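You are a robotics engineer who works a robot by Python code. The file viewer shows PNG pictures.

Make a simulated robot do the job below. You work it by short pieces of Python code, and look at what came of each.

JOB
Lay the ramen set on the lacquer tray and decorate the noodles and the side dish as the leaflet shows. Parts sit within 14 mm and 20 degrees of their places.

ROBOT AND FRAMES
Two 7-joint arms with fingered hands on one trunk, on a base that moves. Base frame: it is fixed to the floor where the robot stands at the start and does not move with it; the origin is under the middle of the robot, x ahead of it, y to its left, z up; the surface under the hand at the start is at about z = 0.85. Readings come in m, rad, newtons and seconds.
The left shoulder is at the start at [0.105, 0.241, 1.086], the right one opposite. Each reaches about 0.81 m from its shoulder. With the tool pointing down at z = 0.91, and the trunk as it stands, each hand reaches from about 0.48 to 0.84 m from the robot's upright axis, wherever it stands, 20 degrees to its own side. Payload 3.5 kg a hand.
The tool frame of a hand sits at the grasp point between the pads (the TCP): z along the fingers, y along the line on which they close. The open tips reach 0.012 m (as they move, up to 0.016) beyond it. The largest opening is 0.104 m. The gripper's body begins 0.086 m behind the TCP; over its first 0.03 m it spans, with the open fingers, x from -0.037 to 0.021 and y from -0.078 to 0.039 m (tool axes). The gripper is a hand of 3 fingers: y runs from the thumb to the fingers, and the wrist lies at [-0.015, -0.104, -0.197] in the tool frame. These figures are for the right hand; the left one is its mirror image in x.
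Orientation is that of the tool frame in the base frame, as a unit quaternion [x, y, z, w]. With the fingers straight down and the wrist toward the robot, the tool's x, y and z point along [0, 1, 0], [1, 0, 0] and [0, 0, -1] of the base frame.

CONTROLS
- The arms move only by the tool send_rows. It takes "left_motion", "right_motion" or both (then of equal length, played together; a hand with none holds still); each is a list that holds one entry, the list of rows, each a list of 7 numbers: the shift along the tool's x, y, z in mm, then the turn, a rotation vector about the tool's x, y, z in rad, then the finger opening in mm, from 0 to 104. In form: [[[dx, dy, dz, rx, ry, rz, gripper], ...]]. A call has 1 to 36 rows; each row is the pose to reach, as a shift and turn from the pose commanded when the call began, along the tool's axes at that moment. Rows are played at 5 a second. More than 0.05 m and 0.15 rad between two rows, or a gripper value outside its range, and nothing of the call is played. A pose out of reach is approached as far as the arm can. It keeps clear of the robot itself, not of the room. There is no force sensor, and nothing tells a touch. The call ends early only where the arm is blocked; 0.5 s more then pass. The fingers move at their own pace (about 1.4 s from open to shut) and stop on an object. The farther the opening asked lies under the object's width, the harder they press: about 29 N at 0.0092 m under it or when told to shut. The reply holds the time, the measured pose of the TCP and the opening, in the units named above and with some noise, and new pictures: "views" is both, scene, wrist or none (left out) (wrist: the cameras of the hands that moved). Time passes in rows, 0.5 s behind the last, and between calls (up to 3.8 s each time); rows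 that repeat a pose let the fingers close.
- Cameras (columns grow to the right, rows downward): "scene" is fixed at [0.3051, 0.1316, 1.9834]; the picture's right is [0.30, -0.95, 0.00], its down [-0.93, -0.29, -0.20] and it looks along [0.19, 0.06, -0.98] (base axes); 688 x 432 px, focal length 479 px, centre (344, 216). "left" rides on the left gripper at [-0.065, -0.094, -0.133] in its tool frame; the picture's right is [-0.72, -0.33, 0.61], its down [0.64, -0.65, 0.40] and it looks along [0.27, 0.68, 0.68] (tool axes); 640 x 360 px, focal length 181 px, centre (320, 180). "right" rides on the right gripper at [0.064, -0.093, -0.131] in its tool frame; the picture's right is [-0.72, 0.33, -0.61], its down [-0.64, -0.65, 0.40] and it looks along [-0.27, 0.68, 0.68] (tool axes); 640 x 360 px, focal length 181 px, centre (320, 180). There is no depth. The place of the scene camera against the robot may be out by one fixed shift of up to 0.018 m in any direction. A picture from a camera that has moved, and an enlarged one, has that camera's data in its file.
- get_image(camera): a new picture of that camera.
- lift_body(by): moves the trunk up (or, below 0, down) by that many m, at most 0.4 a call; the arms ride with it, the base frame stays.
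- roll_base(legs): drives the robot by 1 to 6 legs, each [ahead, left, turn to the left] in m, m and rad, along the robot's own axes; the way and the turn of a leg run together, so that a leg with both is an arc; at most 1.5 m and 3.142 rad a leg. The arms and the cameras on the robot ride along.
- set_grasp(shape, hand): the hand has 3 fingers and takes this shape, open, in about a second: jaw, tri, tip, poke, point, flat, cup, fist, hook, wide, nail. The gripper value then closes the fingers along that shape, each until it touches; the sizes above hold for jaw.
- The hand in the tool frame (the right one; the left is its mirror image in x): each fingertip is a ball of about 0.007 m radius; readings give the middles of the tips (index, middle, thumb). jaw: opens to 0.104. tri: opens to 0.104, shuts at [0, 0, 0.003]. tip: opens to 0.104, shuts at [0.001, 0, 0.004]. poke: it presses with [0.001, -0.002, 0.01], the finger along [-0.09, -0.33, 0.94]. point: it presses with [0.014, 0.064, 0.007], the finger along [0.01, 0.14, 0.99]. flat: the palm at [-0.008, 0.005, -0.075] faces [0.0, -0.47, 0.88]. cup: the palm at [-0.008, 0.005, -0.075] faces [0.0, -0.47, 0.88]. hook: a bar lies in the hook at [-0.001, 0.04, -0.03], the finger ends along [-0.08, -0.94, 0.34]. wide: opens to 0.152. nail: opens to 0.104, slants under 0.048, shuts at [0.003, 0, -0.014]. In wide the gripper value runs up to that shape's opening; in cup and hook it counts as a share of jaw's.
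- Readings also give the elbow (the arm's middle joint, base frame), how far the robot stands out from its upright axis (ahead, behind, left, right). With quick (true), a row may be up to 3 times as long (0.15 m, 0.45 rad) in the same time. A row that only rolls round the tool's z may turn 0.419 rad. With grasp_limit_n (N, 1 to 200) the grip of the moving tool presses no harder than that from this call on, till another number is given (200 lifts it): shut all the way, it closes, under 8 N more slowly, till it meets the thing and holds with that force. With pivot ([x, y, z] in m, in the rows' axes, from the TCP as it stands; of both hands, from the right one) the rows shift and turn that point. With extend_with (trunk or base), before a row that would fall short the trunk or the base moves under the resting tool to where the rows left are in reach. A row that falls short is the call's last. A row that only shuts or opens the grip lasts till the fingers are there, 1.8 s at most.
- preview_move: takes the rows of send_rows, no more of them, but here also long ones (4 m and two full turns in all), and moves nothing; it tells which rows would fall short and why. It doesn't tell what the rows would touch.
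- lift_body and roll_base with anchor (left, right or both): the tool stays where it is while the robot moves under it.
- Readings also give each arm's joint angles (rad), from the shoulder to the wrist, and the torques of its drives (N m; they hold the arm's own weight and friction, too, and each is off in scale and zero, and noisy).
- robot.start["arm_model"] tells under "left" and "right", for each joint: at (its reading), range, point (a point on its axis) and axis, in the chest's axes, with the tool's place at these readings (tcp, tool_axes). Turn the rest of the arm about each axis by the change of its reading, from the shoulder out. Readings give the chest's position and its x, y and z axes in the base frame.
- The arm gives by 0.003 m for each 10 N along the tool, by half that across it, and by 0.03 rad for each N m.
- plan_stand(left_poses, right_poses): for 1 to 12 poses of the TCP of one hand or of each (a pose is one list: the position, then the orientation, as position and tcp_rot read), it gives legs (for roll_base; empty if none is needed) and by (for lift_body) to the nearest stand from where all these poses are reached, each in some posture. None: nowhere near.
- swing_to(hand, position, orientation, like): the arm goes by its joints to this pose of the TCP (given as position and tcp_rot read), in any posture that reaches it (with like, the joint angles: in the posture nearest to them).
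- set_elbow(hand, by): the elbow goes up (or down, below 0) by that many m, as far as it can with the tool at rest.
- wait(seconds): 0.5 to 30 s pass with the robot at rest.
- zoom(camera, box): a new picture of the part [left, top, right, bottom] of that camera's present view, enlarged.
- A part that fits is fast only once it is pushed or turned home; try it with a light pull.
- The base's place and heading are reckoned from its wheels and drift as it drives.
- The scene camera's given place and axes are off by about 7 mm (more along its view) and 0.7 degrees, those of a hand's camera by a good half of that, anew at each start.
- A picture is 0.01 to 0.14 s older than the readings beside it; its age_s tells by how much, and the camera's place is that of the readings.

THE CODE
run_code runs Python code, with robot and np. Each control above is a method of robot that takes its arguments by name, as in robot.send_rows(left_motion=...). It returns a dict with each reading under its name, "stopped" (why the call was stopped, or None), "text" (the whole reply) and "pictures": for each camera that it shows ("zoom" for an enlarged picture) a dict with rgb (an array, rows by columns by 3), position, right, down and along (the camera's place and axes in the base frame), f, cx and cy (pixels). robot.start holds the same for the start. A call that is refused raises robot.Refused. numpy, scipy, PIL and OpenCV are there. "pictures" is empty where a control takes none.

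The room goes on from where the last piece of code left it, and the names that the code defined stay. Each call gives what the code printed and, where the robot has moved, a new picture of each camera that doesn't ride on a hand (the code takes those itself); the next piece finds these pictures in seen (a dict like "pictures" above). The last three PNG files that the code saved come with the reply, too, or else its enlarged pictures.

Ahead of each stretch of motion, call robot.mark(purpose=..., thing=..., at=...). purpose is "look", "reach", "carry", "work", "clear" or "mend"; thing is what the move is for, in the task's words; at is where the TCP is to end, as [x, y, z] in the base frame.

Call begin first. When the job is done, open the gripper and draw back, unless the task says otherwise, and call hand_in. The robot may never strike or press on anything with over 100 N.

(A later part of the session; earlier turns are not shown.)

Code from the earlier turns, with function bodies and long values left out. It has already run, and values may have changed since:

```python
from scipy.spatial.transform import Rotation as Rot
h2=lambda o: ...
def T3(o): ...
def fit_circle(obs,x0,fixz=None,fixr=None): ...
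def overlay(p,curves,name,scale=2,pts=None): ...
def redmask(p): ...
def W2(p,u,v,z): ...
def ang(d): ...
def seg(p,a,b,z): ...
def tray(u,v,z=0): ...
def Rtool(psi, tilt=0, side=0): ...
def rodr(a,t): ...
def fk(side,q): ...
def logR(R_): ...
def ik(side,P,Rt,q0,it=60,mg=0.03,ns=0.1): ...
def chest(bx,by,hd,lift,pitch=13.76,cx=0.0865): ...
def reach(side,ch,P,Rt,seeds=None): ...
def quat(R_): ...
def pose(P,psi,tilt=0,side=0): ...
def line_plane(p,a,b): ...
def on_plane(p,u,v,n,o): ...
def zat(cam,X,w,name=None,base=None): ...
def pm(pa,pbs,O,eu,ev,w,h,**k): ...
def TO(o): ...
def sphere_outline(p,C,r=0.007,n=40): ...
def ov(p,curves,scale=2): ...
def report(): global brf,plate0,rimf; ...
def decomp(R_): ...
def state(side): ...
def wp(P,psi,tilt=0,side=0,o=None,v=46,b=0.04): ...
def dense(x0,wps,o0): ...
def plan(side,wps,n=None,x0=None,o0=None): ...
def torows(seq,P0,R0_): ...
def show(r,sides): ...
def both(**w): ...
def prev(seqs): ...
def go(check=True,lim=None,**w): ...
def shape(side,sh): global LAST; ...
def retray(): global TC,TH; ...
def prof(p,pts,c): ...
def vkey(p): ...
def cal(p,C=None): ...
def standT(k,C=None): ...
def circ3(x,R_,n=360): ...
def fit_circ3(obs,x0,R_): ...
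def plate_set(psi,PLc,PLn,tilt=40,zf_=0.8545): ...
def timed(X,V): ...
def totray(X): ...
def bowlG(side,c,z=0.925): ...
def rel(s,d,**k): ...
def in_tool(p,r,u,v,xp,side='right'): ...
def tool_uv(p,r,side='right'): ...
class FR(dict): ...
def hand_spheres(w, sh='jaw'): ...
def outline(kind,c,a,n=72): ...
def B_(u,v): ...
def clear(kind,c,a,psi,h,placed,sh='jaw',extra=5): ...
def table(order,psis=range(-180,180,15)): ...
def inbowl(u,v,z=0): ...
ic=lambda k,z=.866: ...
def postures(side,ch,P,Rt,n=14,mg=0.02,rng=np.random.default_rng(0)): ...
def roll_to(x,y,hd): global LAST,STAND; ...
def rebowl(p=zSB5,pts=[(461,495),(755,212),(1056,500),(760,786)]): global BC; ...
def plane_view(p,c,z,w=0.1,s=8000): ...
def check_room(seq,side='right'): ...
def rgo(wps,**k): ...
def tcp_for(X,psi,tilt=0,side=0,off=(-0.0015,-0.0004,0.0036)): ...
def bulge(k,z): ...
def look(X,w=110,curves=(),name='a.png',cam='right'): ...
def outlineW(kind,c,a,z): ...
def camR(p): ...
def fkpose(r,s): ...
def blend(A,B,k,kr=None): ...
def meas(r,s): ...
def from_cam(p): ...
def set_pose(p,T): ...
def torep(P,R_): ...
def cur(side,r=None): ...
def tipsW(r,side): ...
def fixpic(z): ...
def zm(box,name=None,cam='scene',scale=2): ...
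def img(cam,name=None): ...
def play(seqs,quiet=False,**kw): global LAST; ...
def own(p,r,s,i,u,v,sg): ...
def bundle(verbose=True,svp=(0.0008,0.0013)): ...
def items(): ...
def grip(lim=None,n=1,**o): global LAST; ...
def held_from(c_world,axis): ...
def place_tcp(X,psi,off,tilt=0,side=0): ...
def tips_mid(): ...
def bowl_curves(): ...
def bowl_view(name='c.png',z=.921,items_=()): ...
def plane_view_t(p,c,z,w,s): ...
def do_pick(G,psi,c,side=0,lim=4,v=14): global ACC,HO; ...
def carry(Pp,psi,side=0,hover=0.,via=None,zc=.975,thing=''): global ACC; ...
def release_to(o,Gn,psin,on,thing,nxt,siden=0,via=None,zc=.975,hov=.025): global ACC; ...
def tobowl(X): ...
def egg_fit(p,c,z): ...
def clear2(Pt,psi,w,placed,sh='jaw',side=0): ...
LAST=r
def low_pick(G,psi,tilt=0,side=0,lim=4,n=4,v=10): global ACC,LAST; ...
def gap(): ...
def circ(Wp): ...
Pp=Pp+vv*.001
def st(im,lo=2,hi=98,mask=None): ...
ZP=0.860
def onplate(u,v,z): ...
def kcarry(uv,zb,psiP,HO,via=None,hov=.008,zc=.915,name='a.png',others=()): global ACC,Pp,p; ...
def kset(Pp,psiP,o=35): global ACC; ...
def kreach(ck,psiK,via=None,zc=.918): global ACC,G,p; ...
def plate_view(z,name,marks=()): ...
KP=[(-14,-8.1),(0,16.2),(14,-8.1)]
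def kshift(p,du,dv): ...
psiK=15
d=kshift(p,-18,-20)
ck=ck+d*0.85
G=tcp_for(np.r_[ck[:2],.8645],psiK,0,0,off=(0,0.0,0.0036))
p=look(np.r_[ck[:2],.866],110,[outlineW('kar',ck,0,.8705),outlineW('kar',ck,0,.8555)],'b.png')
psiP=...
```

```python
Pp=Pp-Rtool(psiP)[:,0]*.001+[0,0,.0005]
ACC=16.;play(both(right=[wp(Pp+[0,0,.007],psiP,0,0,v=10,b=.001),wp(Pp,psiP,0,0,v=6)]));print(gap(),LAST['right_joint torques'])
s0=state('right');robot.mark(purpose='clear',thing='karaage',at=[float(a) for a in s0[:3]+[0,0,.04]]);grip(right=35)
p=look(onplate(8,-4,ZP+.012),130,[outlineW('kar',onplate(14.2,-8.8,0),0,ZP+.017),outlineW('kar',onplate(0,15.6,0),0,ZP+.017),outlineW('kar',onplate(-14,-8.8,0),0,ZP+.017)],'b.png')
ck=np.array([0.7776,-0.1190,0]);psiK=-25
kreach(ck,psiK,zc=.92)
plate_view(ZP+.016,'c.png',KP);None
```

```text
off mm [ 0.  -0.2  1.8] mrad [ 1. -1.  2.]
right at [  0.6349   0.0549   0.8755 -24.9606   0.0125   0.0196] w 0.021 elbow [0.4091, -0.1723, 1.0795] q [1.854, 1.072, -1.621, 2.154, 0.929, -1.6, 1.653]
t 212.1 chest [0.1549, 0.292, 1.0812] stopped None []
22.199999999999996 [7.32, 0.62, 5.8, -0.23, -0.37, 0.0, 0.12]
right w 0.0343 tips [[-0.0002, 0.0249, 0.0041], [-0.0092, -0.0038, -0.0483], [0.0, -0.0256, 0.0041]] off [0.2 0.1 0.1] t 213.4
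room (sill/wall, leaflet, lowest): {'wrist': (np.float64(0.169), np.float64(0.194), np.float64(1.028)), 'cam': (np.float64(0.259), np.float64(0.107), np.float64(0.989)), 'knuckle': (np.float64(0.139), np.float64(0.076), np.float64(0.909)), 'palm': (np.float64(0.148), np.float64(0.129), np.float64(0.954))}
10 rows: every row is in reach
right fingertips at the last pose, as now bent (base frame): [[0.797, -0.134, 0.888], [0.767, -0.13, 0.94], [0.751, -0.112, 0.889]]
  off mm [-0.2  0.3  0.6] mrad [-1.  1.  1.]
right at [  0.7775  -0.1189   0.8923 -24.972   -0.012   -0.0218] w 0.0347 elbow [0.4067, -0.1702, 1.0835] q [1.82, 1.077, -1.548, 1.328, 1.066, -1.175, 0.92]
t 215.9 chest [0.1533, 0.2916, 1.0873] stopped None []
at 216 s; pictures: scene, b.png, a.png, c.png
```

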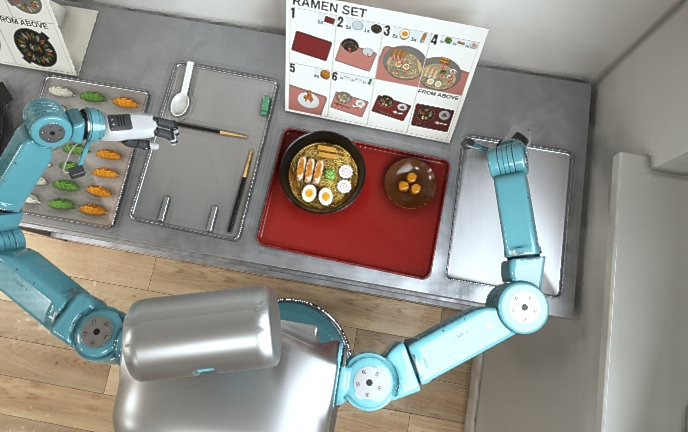

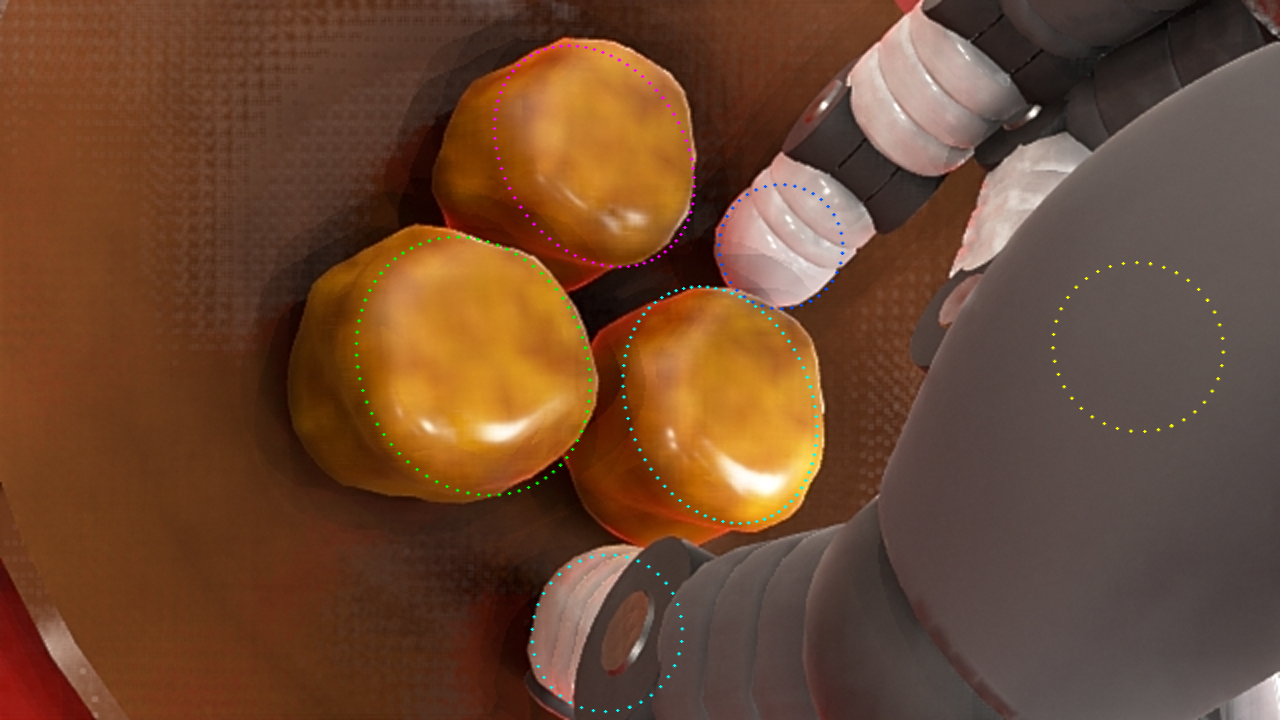

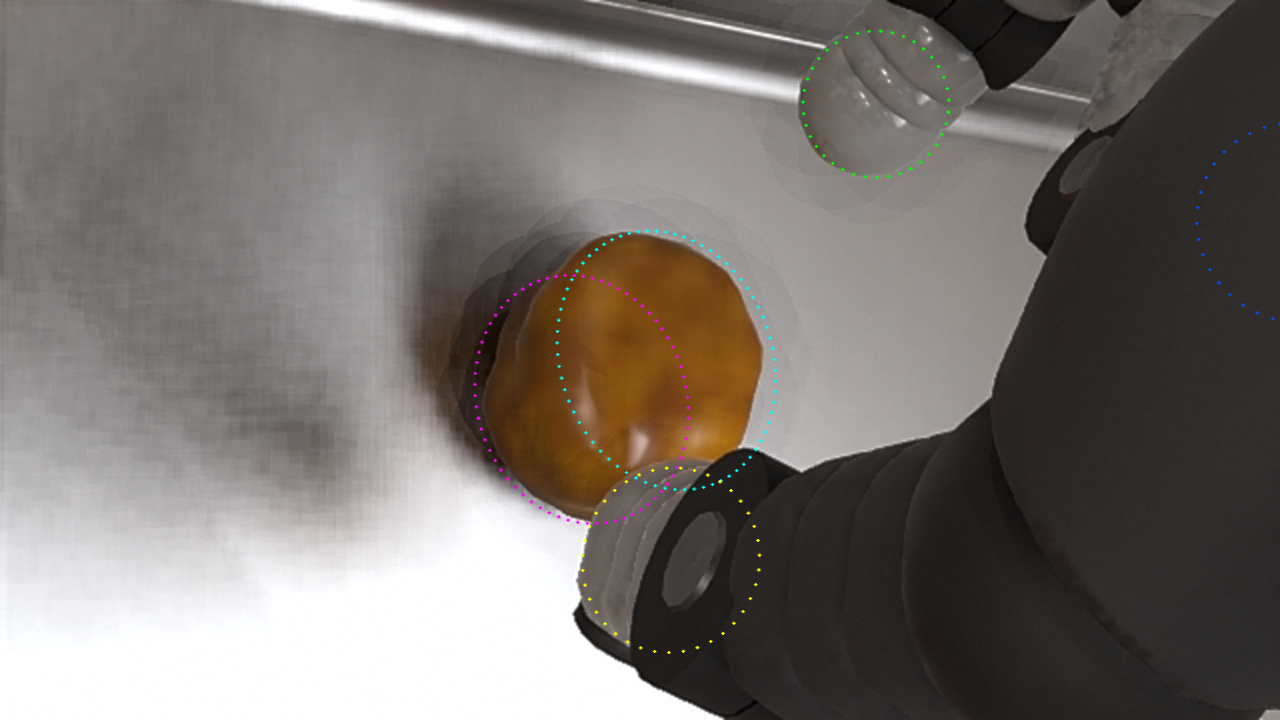

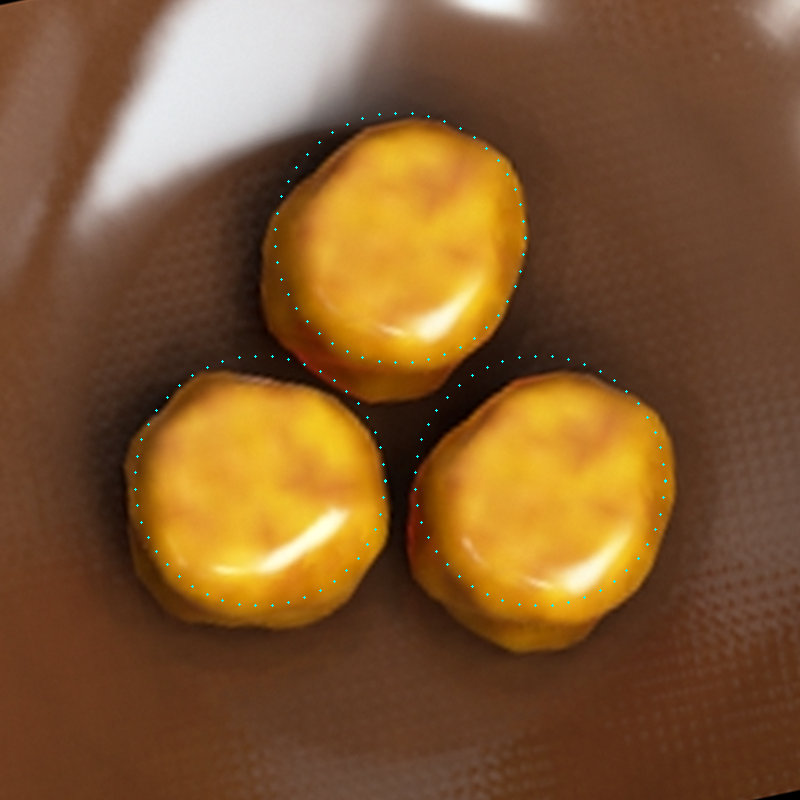

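```python
d=kshift(p,-3,0);print(d);ck=ck+d*0.85
G=tcp_for(np.r_[ck[:2],.8648],psiK,0,0,off=(0,0.0,0.0036))
robot.mark(purpose='reach',thing='karaage',at=[float(a) for a in G])
low_pick(G,psiK,n=1,v=12);print(gap())
p=look(np.r_[ck[:2],.866],110,[outlineW('kar',ck,0,.8705),outlineW('kar',ck,0,.8555)],'b.png')
K3=[onplate(-14,-8.8,0),onplate(0,15.5,0),onplate(14.7,-9.5,0)]
if gap()>19:
    t=np.array(LAST['right_fingertips']);HO=np.array([0,(t[0,1]+t[2,1])/2,0.0146]);print(HO)
    psiP=-25;kcarry((0.3,-0.9),ZP+.020,psiP,HO,others=K3,zc=.925,hov=.007)
    pl=zat('left',onplate(0,0,.885),40,'c.png')
```

```text
[-0.0001  0.0003  0.    ]
  off mm [ 0.6 -0.6  0.7] mrad [ 1. -1.  1.]
right at [  0.7778  -0.119    0.8687 -24.9667   0.0109   0.0241] w 0.0347 elbow [0.4052, -0.1733, 1.0715] q [1.77, 1.077, -1.553, 1.328, 1.044, -1.126, 0.949]
t 217.0 chest [0.1532, 0.2916, 1.0873] stopped None []
 torques [9.38, 1.07, 6.51, 0.04, -0.34, 0.22, 0.15] [0.775, -0.1241, 0.8687]
right w 0.0181 tips [[-0.0003, 0.017, 0.0041], [-0.0086, -0.0038, -0.0513], [0.0005, -0.0197, 0.003]] off [ 0.3 -0.5  0.6] t 218.4
 torques [9.9, 1.09, 6.28, -0.19, -0.24, 0.27, 0.08]
22.7
[ 0.     -0.0013  0.0146]
room (sill/wall, leaflet, lowest): {'wrist': (np.float64(0.169), np.float64(0.21), np.float64(1.019)), 'cam': (np.float64(0.259), np.float64(0.098), np.float64(0.98)), 'knuckle': (np.float64(0.14), np.float64(0.087), np.float64(0.9)), 'palm': (np.float64(0.148), np.float64(0.142), np.float64(0.945))}
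12 rows: every row is in reach
right fingertips at the last pose, as now bent (base frame): [[0.655, 0.059, 0.898], [0.633, 0.06, 0.954], [0.622, 0.075, 0.899]]
  off mm [-0.5  1.1  1. ] mrad [ 0. -1. -0.]
right at [  0.6423   0.0706   0.902  -25.0018   0.017    0.0134] w 0.018 elbow [0.4187, -0.1579, 1.0858] q [1.845, 1.005, -1.541, 2.107, 0.967, -1.667, 1.632]
t 221.3 chest [0.1531, 0.2916, 1.0877] stopped None []
22.7 [[-0.0003, 0.017, 0.0041], [-0.0093, -0.0044, -0.0549], [0.0005, -0.0197, 0.003]]
at 221 s; pictures: scene, b.png, a.png, c.png
```

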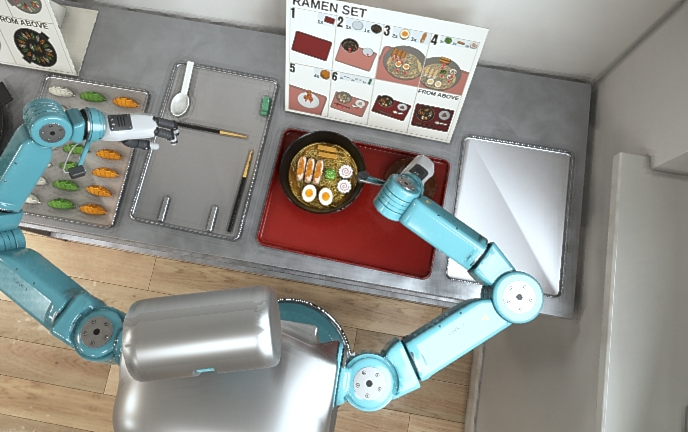

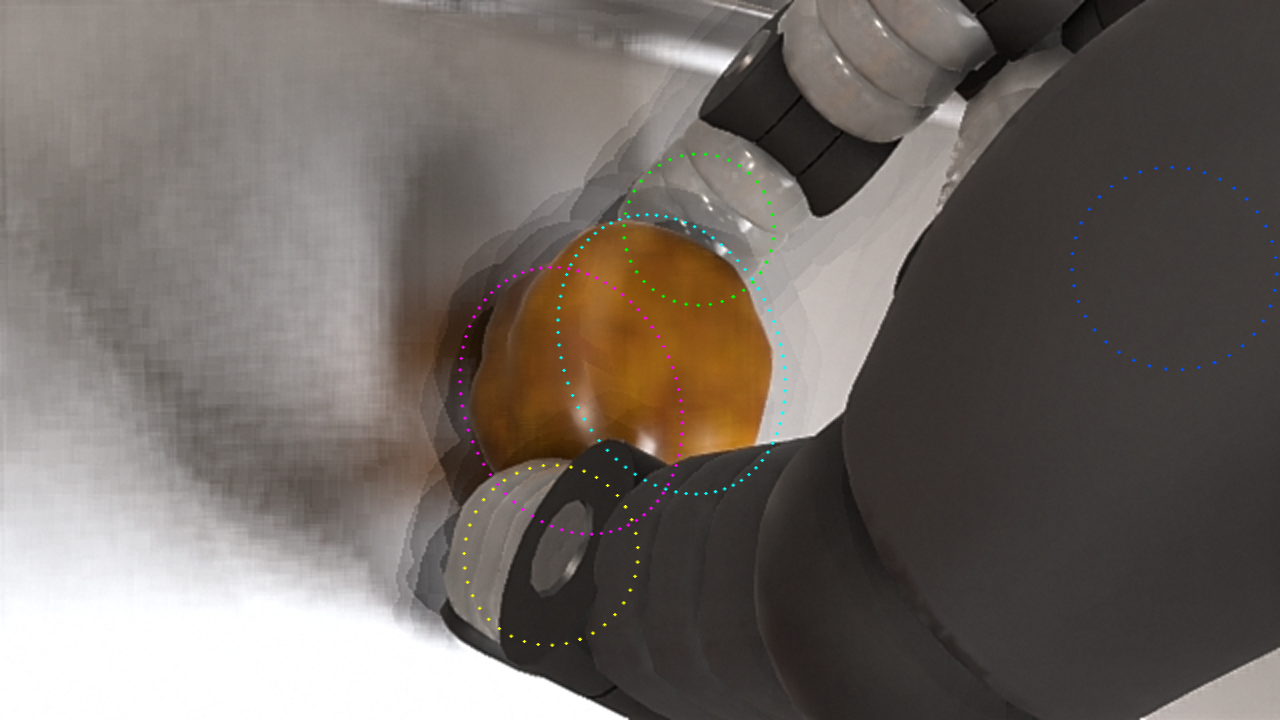

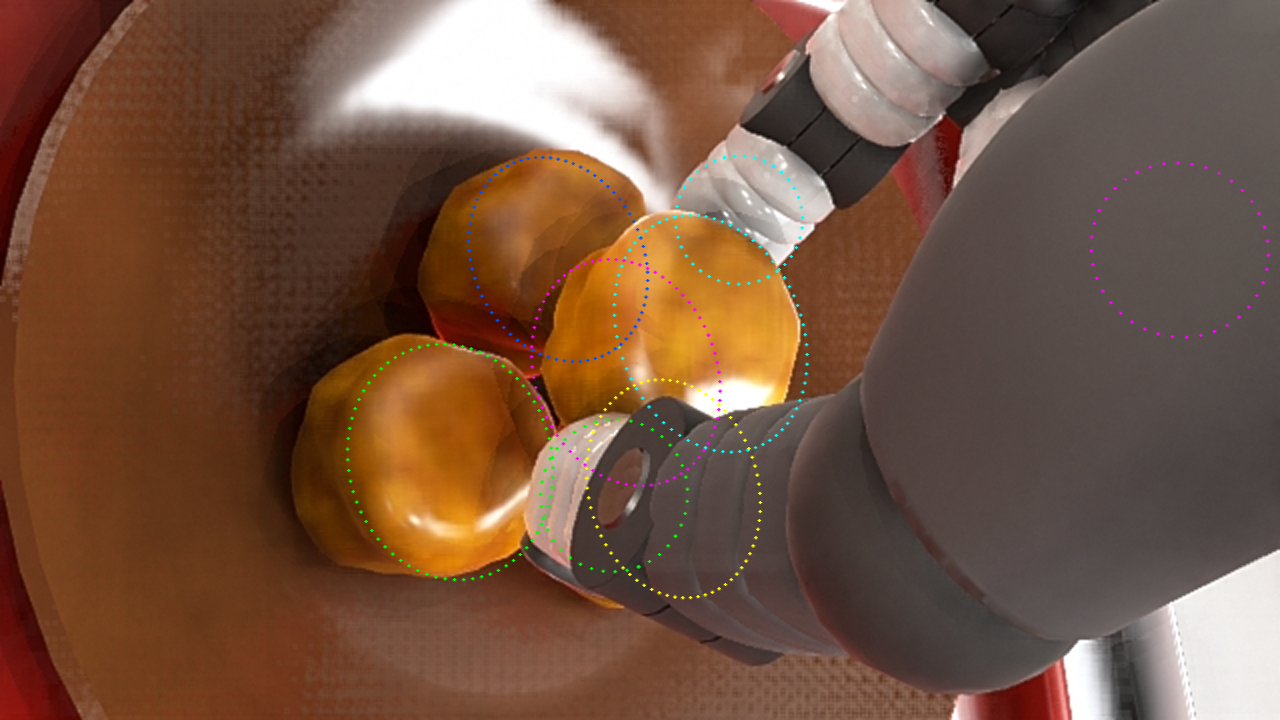

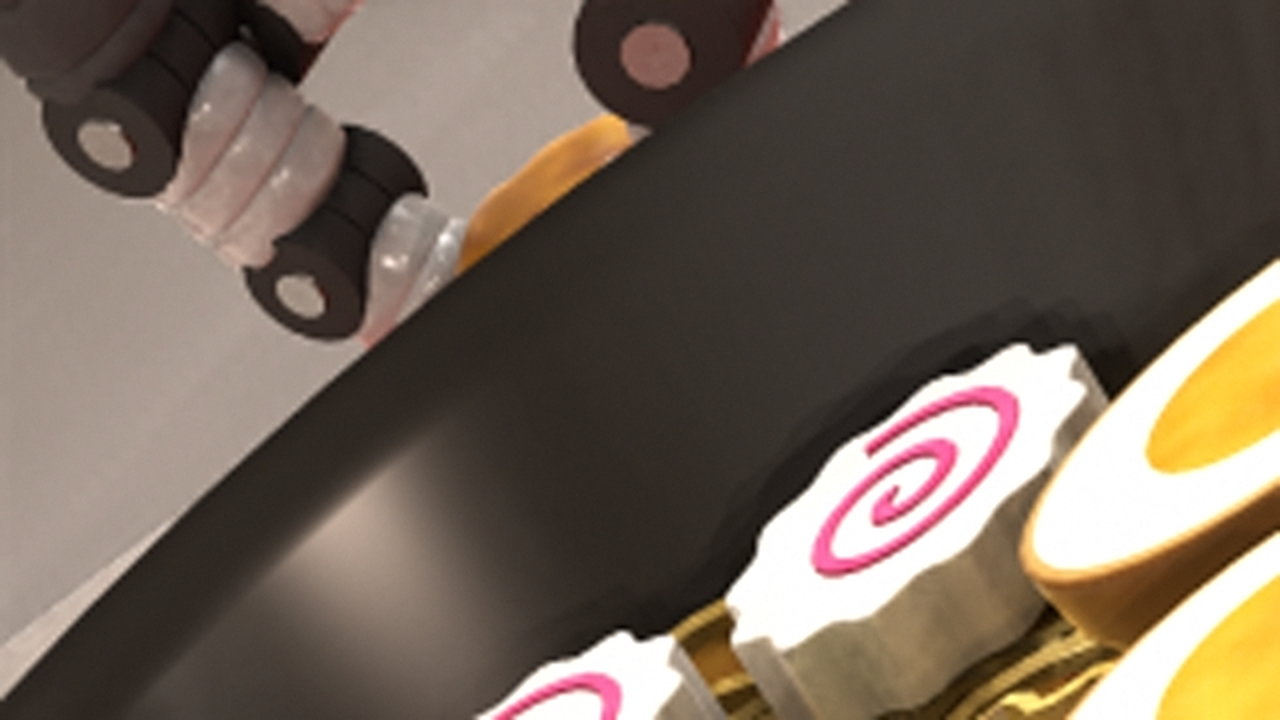

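```python
ACC=14.;play(both(right=[wp(Pp+[0,0,-.0002],psiP,0,0,v=4)]));print(gap(),LAST['right_joint torques'])
s0=state('right');robot.mark(purpose='clear',thing='karaage',at=[float(a) for a in s0[:3]+[0,0,.04]]);grip(right=38)
X=onplate(0.3,-0.9,0)
p=look(onplate(0,0,ZP+.03),130,[outlineW('kar',X,0,ZP+.037),outlineW('kar',X,0,ZP+.022)]+[outlineW('kar',o,0,ZP+.017) for o in K3],'a.png')
zm([120,50,300,250],'b.png');img('left','c.png');None
```

```text
off mm [ 1.1 -0.1  1.8] mrad [ 1. -1.  2.]
right at [  0.643    0.0701   0.8951 -24.9624   0.0175   0.0284] w 0.018 elbow [0.4222, -0.1554, 1.0844] q [1.827, 1.007, -1.546, 2.107, 0.949, -1.653, 1.637]
t 222.4 chest [0.1528, 0.2916, 1.0878] stopped None []
22.7 [7.71, -0.14, 5.4, -0.53, -0.17, -0.09, 0.15]
right w 0.0404 tips [[-0.0004, 0.0269, 0.0037], [-0.0097, -0.0045, -0.0483], [-0.0003, -0.0275, 0.0027]] off [ 0.4 -0.3 -0.5] t 223.8
at 224 s; pictures: scene, a.png, b.png, c.png
```

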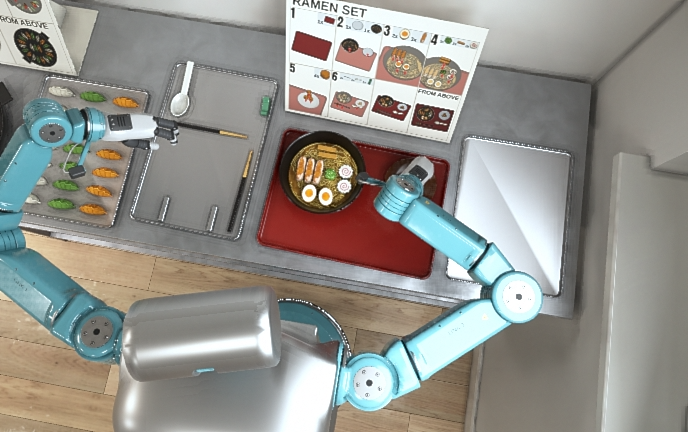

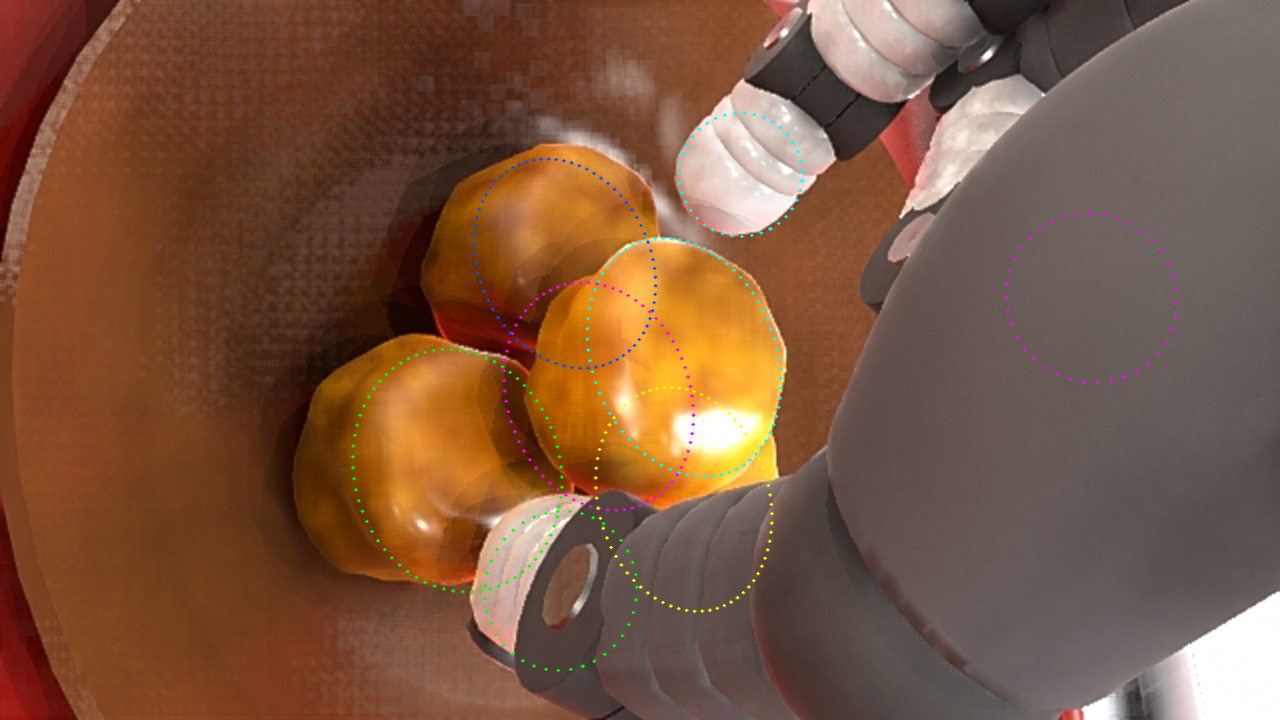

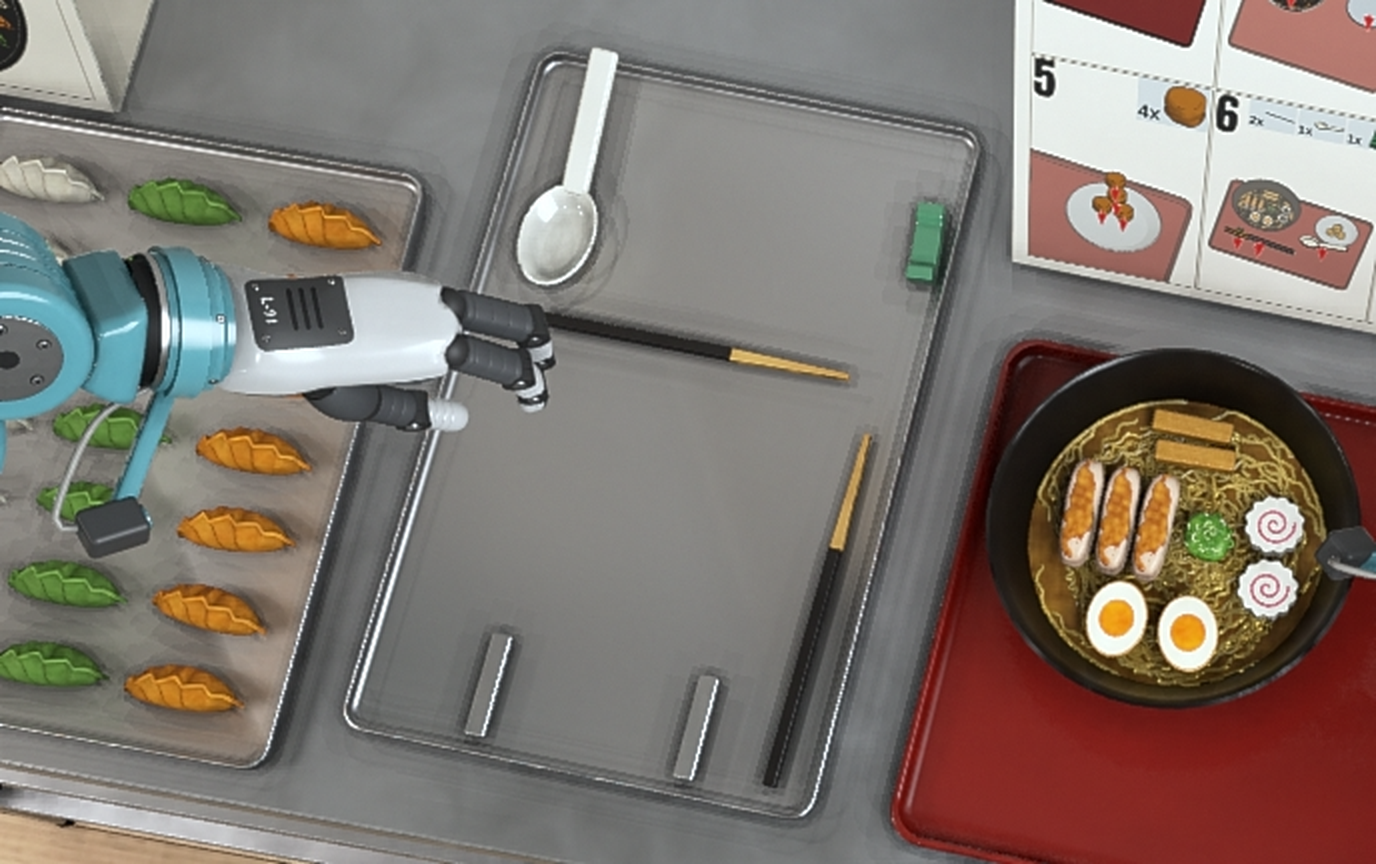

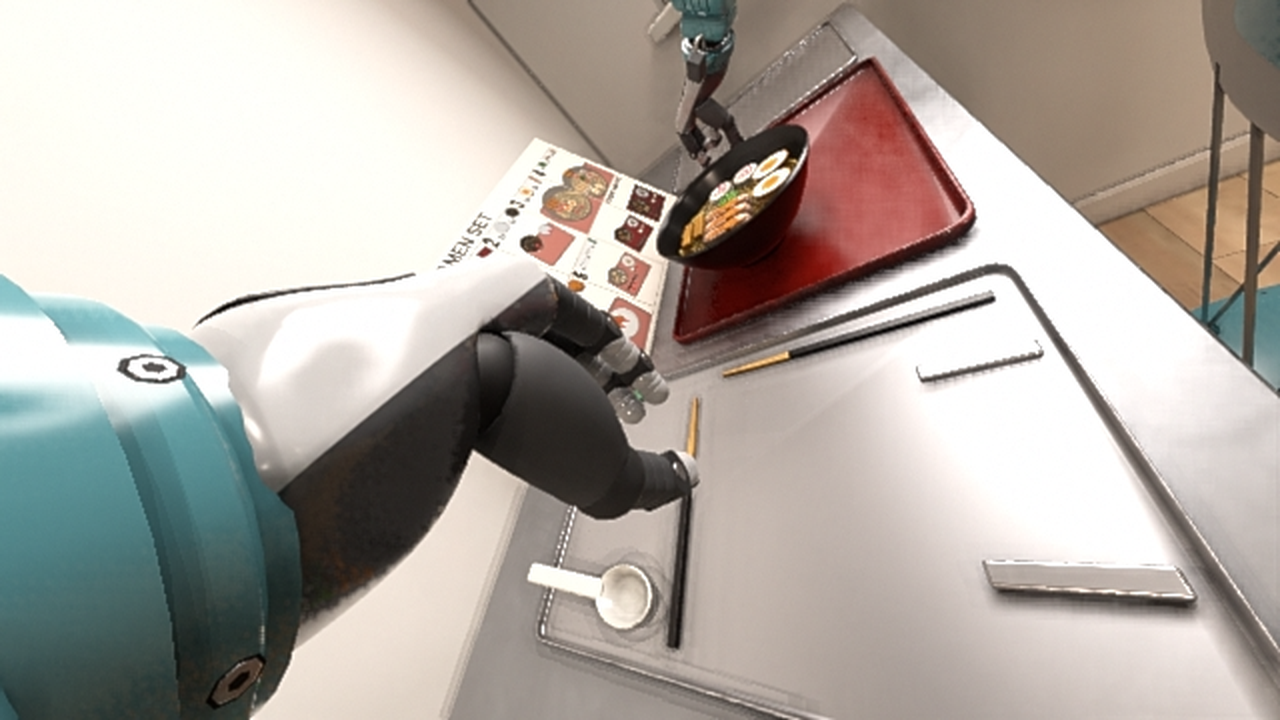

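```python
pS=zat('scene',[0.71,0.678,.87],110,'a.png')
pSl=zat('left',[0.71,0.678,.87],110,'b.png')
pR=zat('scene',[0.734,0.472,.86],60,'c.png')
```

```text
at 224 s; pictures: a.png, b.png, c.png
```

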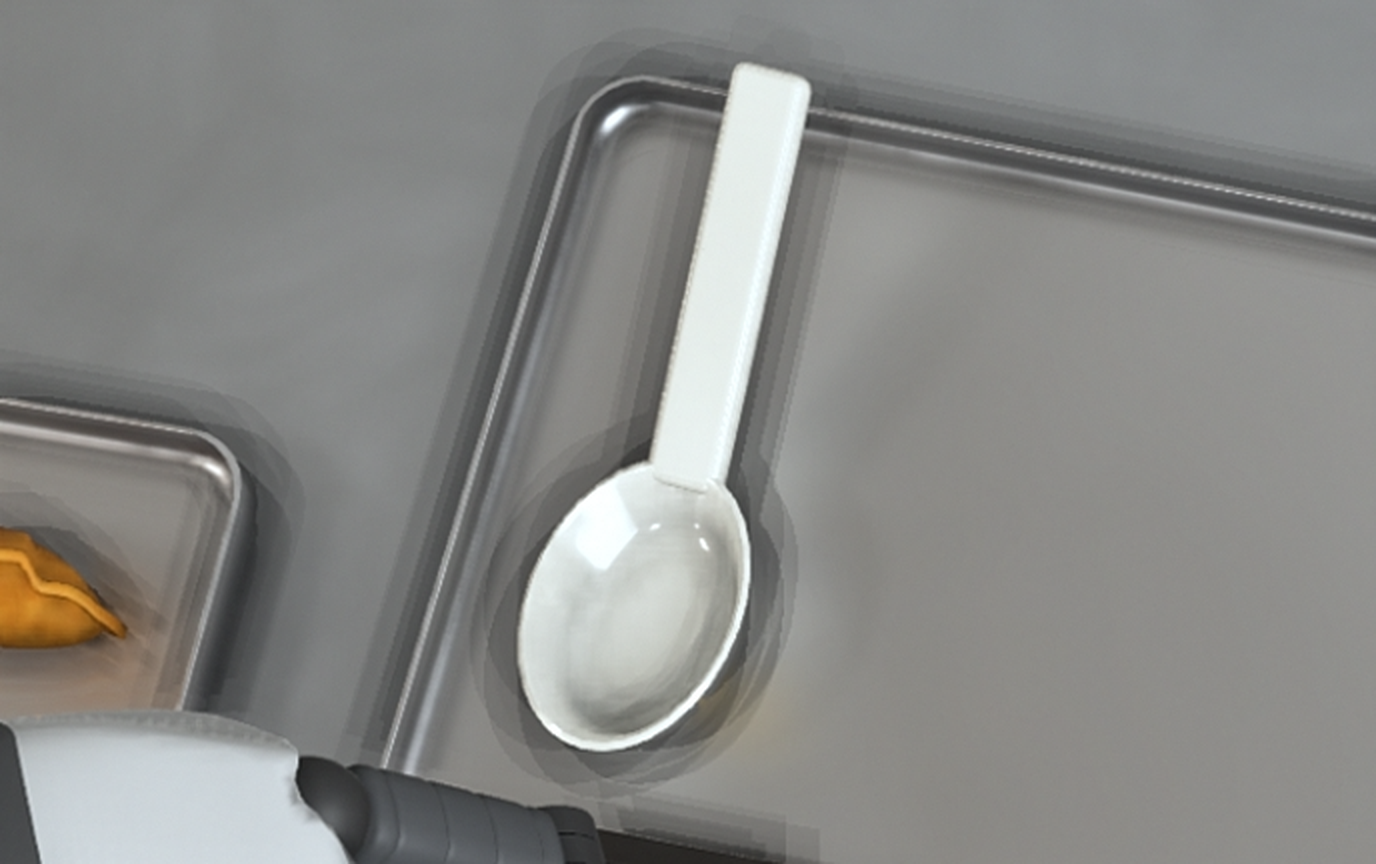

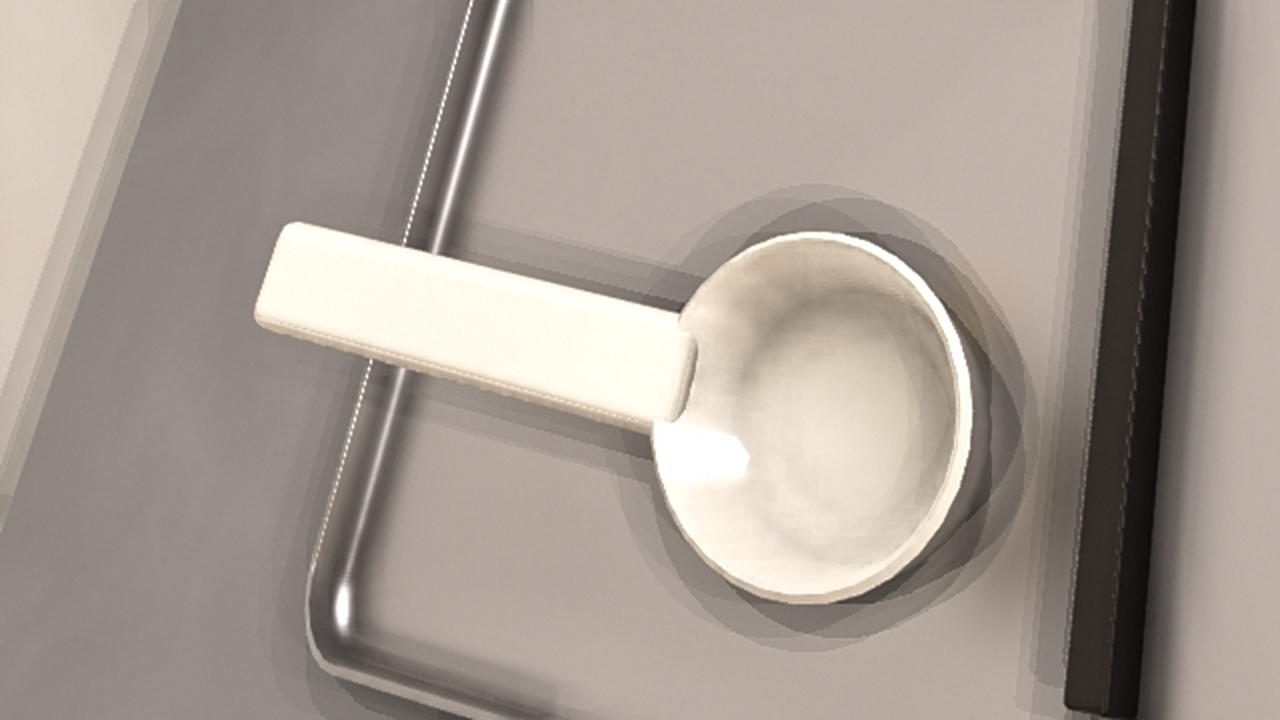

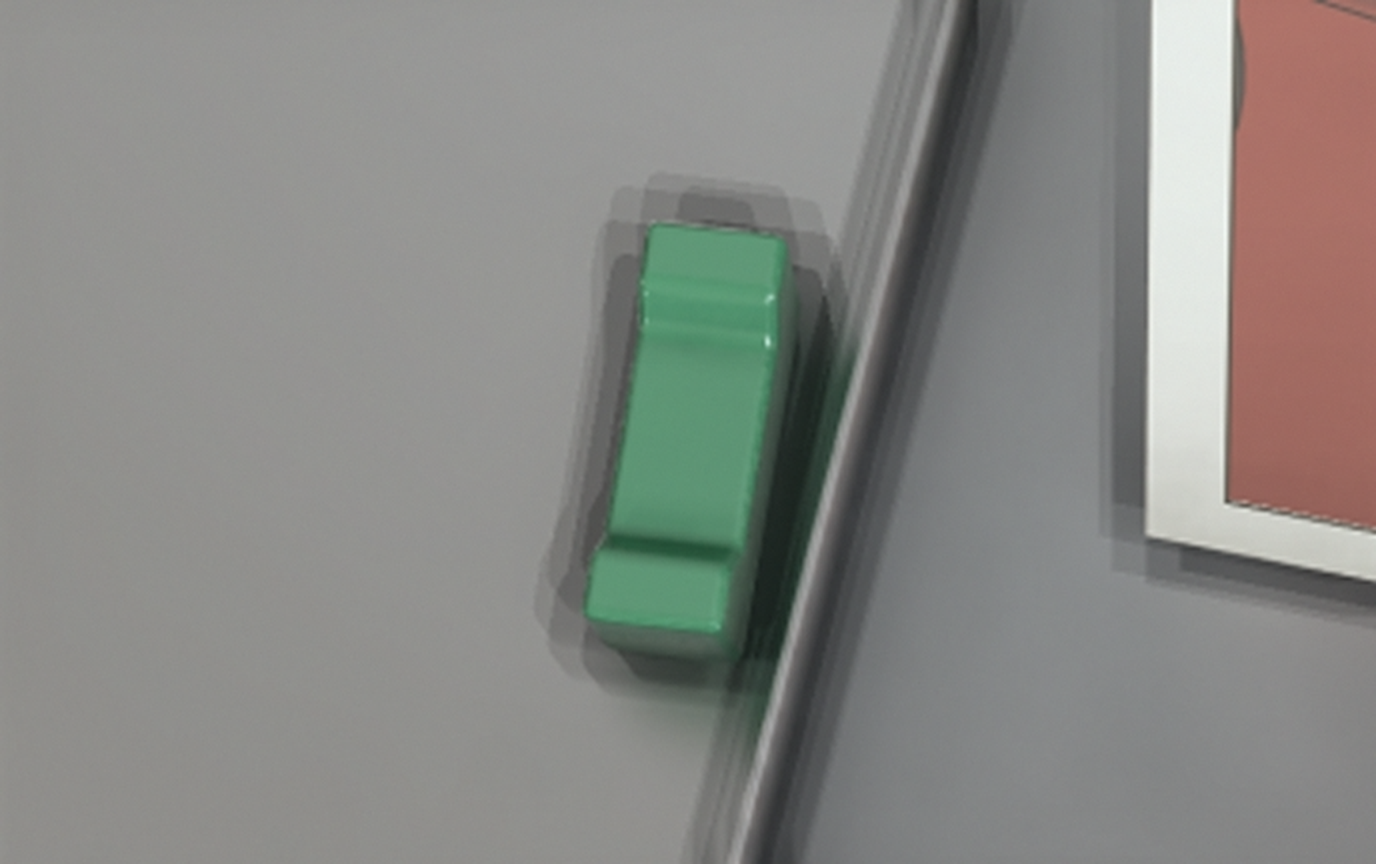

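```python
S={}
for k,a,b in [('endL',(735,64),(253,319)),('endR',(811,81),(291,220)),('jL',(653,470),(670,418)),('jR',(714,484),(692,337)),('tip',(597,749),(969,440))]:
    S[k]=T3([(pS,*a),(pSl,*b)]);print(k,S[k])
def rep(side,ch,P,psi,tilt=0,sd=0,n=14):
    o=postures(side,ch,np.array(P),Rtool(psi,tilt,sd),n=n)
    return (round(o[0][0],2),o[0][1].round(2),o[0][2].round(2)) if o else None
poses={'spoon pick 96':([.712,.675,.876],96,0,0),'spoon pick -84':([.712,.675,.876],-84,0,0),'spoon place 5':(tray(108,-49.7,.877),5,0,0),'spoon place -175':(tray(108,-49.7,.877),-175,0,0),
'rest pick':([.734,.472,.867],10,0,0),'rest place':(tray(-130,-107.8,.868),5,0,0),
'A pick':([.634,.605,.85],5.6,0,0),'A place -175':(tray(-55,-100,.855),-175,0,0),'A pick -174':([.634,.605,.85],-174,0,0),'A place 5':(tray(-55,-100,.855),5,0,0),
'B pick -85':([.5,.458,.85],-85,0,0),'B pick 95':([.5,.458,.85],95,0,0),'B place 5':(tray(-55,-116,.855),5,0,0)}
for st_ in [(0.068,0.282,7.6,0),(0.02,0.34,5,0)]:
    ch=chest(*st_);print(st_)
    for k,v in poses.items(): print('  ',k,rep('left',ch,*v))
```

```text
endL (array([0.7808, 0.687 , 0.8939]), [0.0007231559013728083, 0.0007231559013725084])
endR (array([0.7826, 0.6721, 0.8922]), [0.0008049035779462744, 0.0008049035779462495])
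jL (array([0.703 , 0.6833, 0.8693]), [0.00025965419605248545, 0.0002596541960524944])
jR (array([0.705 , 0.6723, 0.8667]), [0.0008468599792124425, 0.0008468599792125788])
tip (array([0.6452, 0.6746, 0.8677]), [0.0015055585749775776, 0.0015055585749776332])
(0.068, 0.282, 7.6, 0)
   spoon pick 96 (np.float64(0.34), array([ 1.91,  0.22, -1.96,  0.65,  1.32, -1.67,  1.95]), array([0.43, 0.61, 1.1 ]))
   spoon pick -84 None
   spoon place 5 None
   spoon place -175 None
   rest pick (np.float64(0.77), array([ 1.81,  0.37, -1.64,  1.33,  1.  , -1.18,  1.14]), array([0.42, 0.65, 1.08]))
   rest place (np.float64(0.25), array([ 2.09,  0.04, -1.83,  2.27,  1.1 , -1.59,  2.23]), array([0.43, 0.56, 1.16]))
   A pick (np.float64(0.67), array([ 1.85,  0.93, -1.74,  1.84,  0.99, -1.05,  1.07]), array([0.31, 0.78, 1.09]))
   A place -175 (np.float64(0.17), array([ 1.72, -0.23, -1.57,  1.11,  2.11, -1.72, -1.81]), array([0.44, 0.48, 1.06]))
   A pick -174 None
   A place 5 (np.float64(0.25), array([ 1.88, -0.15, -1.73,  1.99,  1.01, -1.72,  2.1 ]), array([0.44, 0.5 , 1.1 ]))
   B pick -85 (np.float64(0.54), array([ 2.06,  0.83, -2.02,  1.98,  2.09, -0.74, -0.77]), array([0.33, 0.77, 1.13]))
   B pick 95 (np.float64(0.07), array([ 2.53, -0.18, -2.5 ,  1.83,  2.18, -1.21,  2.86]), array([0.38, 0.49, 1.26]))
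   B place 5 (np.float64(0.23), array([ 1.87, -0.17, -1.72,  2.02,  1.02, -1.76,  2.14]), array([0.44, 0.49, 1.1 ]))
(0.02, 0.34, 5, 0)
   spoon pick 96 None
   spoon pick -84 None
   spoon place 5 None
   spoon place -175 None
   rest pick (np.float64(0.56), array([ 1.79,  0.16, -1.62,  0.99,  1.03, -1.15,  1.05]), array([0.4 , 0.64, 1.08]))
   rest place (np.float64(0.37), array([ 1.97, -0.03, -1.76,  2.  ,  1.06, -1.63,  2.06]), array([0.4 , 0.58, 1.13]))
   A pick (np.float64(0.81), array([ 1.82,  0.77, -1.71,  1.7 ,  0.98, -1.1 ,  1.12]), array([0.32, 0.8 , 1.08]))
   A place -175 None
   A pick -174 None
   A place 5 (np.float64(0.17), array([ 1.68, -0.24, -1.59,  1.68,  0.82, -1.8 ,  1.83]), array([0.4 , 0.52, 1.05]))
   B pick -85 (np.float64(0.7), array([ 1.92,  0.69, -1.85,  1.81,  2.  , -0.8 , -0.66]), array([0.34, 0.78, 1.11]))
   B pick 95 (np.float64(0.12), array([ 2.29, -0.13, -2.3 ,  1.54,  2.03, -1.52,  2.88]), array([0.38, 0.55, 1.21]))
   B place 5 (np.float64(0.15), array([ 1.65, -0.25, -1.57,  1.72,  0.81, -1.85,  1.85]), array([0.39, 0.51, 1.04]))
at 224 s; pictures: none, as the robot has not moved
```

```python
ch=chest(0.068,0.282,7.6,0)
for sd in (-10,-18,-25,-35):
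    print(sd,'pick 96',rep('left',ch,[.712,.675,.876],96,0,sd));print('    place 5',rep('left',ch,tray(108,-49.7,.877),5,0,sd))
    print('    pick -84',rep('left',ch,[.712,.675,.876],-84,0,-sd));print('    place -175',rep('left',ch,tray(108,-49.7,.877),-175,0,-sd))
for sd in (15,25):
    print(sd,'A pick',rep('left',ch,[.634,.605,.85],5.6,0,sd),'\n    A place',rep('left',ch,tray(-55,-100,.855),-175,0,sd))
print(state('left'))
```

```text
-10 pick 96 (np.float64(0.43), array([ 1.98,  0.37, -2.01,  1.02,  1.28, -1.58,  2.25]), array([0.42, 0.66, 1.12]))
    place 5 None
    pick -84 None
    place -175 None
-18 pick 96 (np.float64(0.46), array([ 2.04,  0.44, -2.1 ,  1.22,  1.25, -1.49,  2.46]), array([0.4 , 0.68, 1.14]))
    place 5 None
    pick -84 (np.float64(0.63), array([ 1.77,  0.62, -1.55,  0.67,  2.22, -1.29, -1.77]), array([0.38, 0.72, 1.08]))
    place -175 None
-25 pick 96 (np.float64(0.43), array([ 1.92,  0.55, -1.87,  1.36,  0.98, -1.57,  2.56]), array([0.39, 0.7 , 1.11]))
    place 5 (np.float64(0.05), array([ 1.69, -0.35, -1.6 ,  1.52,  0.71, -1.4 ,  2.04]), array([0.43, 0.44, 1.05]))
    pick -84 (np.float64(0.82), array([ 1.64,  0.75, -1.3 ,  0.92,  2.02, -1.19, -1.71]), array([0.35, 0.75, 1.05]))
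    place -175 None
-35 pick 96 (np.float64(0.35), array([ 1.71,  0.64, -1.61,  1.52,  0.66, -1.65,  2.64]), array([0.38, 0.72, 1.06]))
    place 5 (np.float64(0.15), array([ 1.63, -0.25, -1.62,  1.64,  0.58, -1.29,  2.18]), array([0.43, 0.47, 1.03]))
    pick -84 (np.float64(1.07), array([ 1.69,  0.89, -1.49,  1.16, -0.98,  0.9 ,  1.35]), array([0.32, 0.78, 1.06]))
    place -175 None
15 A pick (np.float64(0.66), array([ 1.93,  0.78, -1.86,  1.85,  0.89, -1.26,  1.12]), array([0.35, 0.76, 1.11])) 
    A place (np.float64(0.36), array([ 1.71, -0.04, -1.56,  1.33,  2.16, -1.5 , -1.93]), array([0.44, 0.53, 1.06]))
25 A pick (np.float64(0.53), array([ 1.81,  0.71, -1.74,  1.83,  0.76, -1.48,  1.05]), array([0.36, 0.74, 1.08])) 
    A place (np.float64(0.47), array([ 1.71,  0.07, -1.6 ,  1.44,  2.23, -1.35, -2.06]), array([0.44, 0.57, 1.06]))
[  0.537    0.6111   1.0104 -56.6669  11.9204  -0.0322]
at 224 s; pictures: none, as the robot has not moved
```

```python
import time
need={'sp pick':([.712,.675,.876],96,0,-18),'sp place':(tray(108,-49.7,.877),5,0,-18),
'rest pick':([.734,.472,.867],10,0,0),'rest place':(tray(-130,-107.8,.868),5,0,0),
'A pick':([.634,.605,.85],5.6,0,0),'A place':(tray(-55,-100,.855),-175,0,0),
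'B pick':([.5,.458,.85],-85,0,0),'B place':(tray(-55,-116,.855),5,0,0)}
t0=time.time()
for st_ in [(0.068,0.282,-5,0),(0.068,0.282,-12,0),(0.04,0.27,-8,0),(0.04,0.27,-15,0),(0.02,0.27,-20,0),(0.05,0.22,0,0),(0.04,0.22,-8,0),(0.06,0.18,5,0)]:
    ch=chest(*st_);o=[]
    for k,v in need.items():
        r_=rep('left',ch,*v,n=8);o.append(r_[0] if r_ else None)
    print(st_,[None if a is None else float(a) for a in o],round(time.time()-t0))
quat=lambda v:[*map(float,torep(np.array(v[0]),Rtool(*v[1:]))[0]),*map(float,Rot.from_matrix(torep(np.array(v[0]),Rtool(*v[1:]))[1]).as_quat())]
print(robot.plan_stand(left_poses=[quat(v) for v in need.values()])['text'])
```

```text
(0.068, 0.282, -5, 0) [0.38, 0.25, 0.74, 0.05, 0.46, 0.47, 0.33, 0.3] 1
(0.068, 0.282, -12, 0) [0.36, 0.37, 0.72, None, 0.38, 0.53, 0.23, 0.19] 2
(0.04, 0.27, -8, 0) [0.44, 0.37, 0.8, 0.03, 0.55, 0.48, 0.41, 0.27] 4
(0.04, 0.27, -15, 0) [0.38, 0.5, 0.8, None, 0.47, 0.52, 0.32, 0.15] 5
(0.02, 0.27, -20, 0) [0.42, 0.61, 0.82, None, 0.51, 0.56, 0.35, 0.11] 6
(0.05, 0.22, 0, 0) [0.5, 0.35, 0.88, None, 0.7, 0.43, 0.53, 0.21] 8
(0.04, 0.22, -8, 0) [0.46, 0.52, 0.84, None, 0.64, 0.49, 0.46, 0.11] 9
(0.06, 0.18, 5, 0) [0.53, 0.38, 0.9, None, 0.81, 0.41, 0.63, 0.15] 10
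legs: [[0.0, 0.0, -0.262]]
by: 0.0
at 224 s; pictures: scene
```

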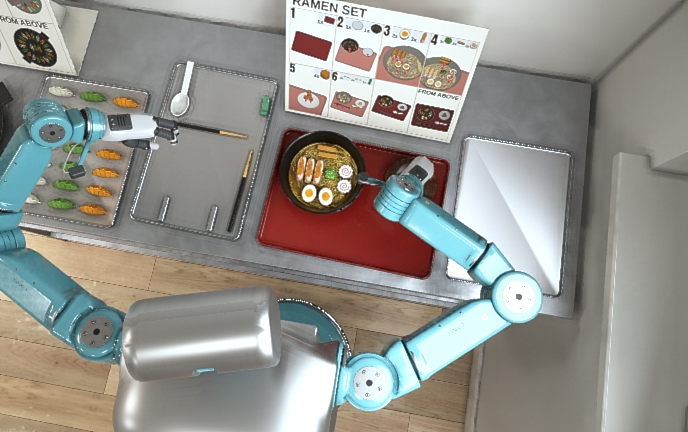

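```python
pts=np.array([W2(pR,u,v,.867) for u,v in [(648,223),(785,235),(723,633),(585,620)]]);print(pts.round(4))
cr=pts.mean(0);d=(pts[0]+pts[1]-pts[2]-pts[3])/2;ar=np.degrees(np.arctan2(d[1],d[0]));print(cr,ar,np.linalg.norm(d),np.linalg.norm(pts[0]-pts[1]))
print('rim',np.round([W2(pR,u,v,.861) for u,v in [(925,150),(790,650),(745,840)]],4),'foot',np.round([W2(pR,u,v,.8535) for u,v in [(870,100),(700,760)]],4))
print('bottom',np.round([W2(pR,u,v,.8535) for u,v in [(738,660),(600,648)]],4))
def pv_route(side,poses):
    rows=torows([(np.r_[np.array(P,float),ps,tl,sd],20.) for P,ps,tl,sd in poses],*cur(side))
    r=robot.preview_move(**{side+'_motion':[rows]});print(r['text']);return r
R_P=tray(-130,-107.8,.868)
pv_route('left',[([.65,.53,.96],-15,5,0),([.734,.472,.92],10,0,0),([.734,.472,.867],10,0,0),([.734,.472,.92],10,0,0),([.60,.47,.94],8,0,0),([.47,.43,.94],6,0,0),([*R_P[:2],.92],5,0,0),(R_P,5,0,0),([*R_P[:2],.92],5,0,0),([.48,.42,.93],-50,0,0),([.5,.458,.90],-85,0,0),([.5,.458,.85],-85,0,0),([.5,.458,.92],-85,0,0),([.46,.35,.93],-30,0,0),(tray(-55,-116,.9),5,0,0),(tray(-55,-116,.855),5,0,0)]);None
```

```text
[[0.7551 0.4835 0.867 ]
 [0.7582 0.4686 0.867 ]
 [0.7118 0.46   0.867 ]
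 [0.7088 0.475  0.867 ]]
[0.7335 0.4718 0.867 ] 10.383064105365316 0.04713332026867349 0.015264223821737474
rim [[0.7747 0.4587 0.861 ]
 [0.7142 0.4541 0.861 ]
 [0.6917 0.4517 0.861 ]] foot [[0.7818 0.4687 0.8535]
 [0.7017 0.4616 0.8535]]
bottom [[0.7141 0.4614 0.8535]
 [0.711  0.4765 0.8535]]
every row is in reach
left fingertips at the last pose, as now bent (base frame): [[0.463, 0.224, 0.851], [0.461, 0.241, 0.851], [0.419, 0.226, 0.852]]
at 224 s; pictures: scene
```

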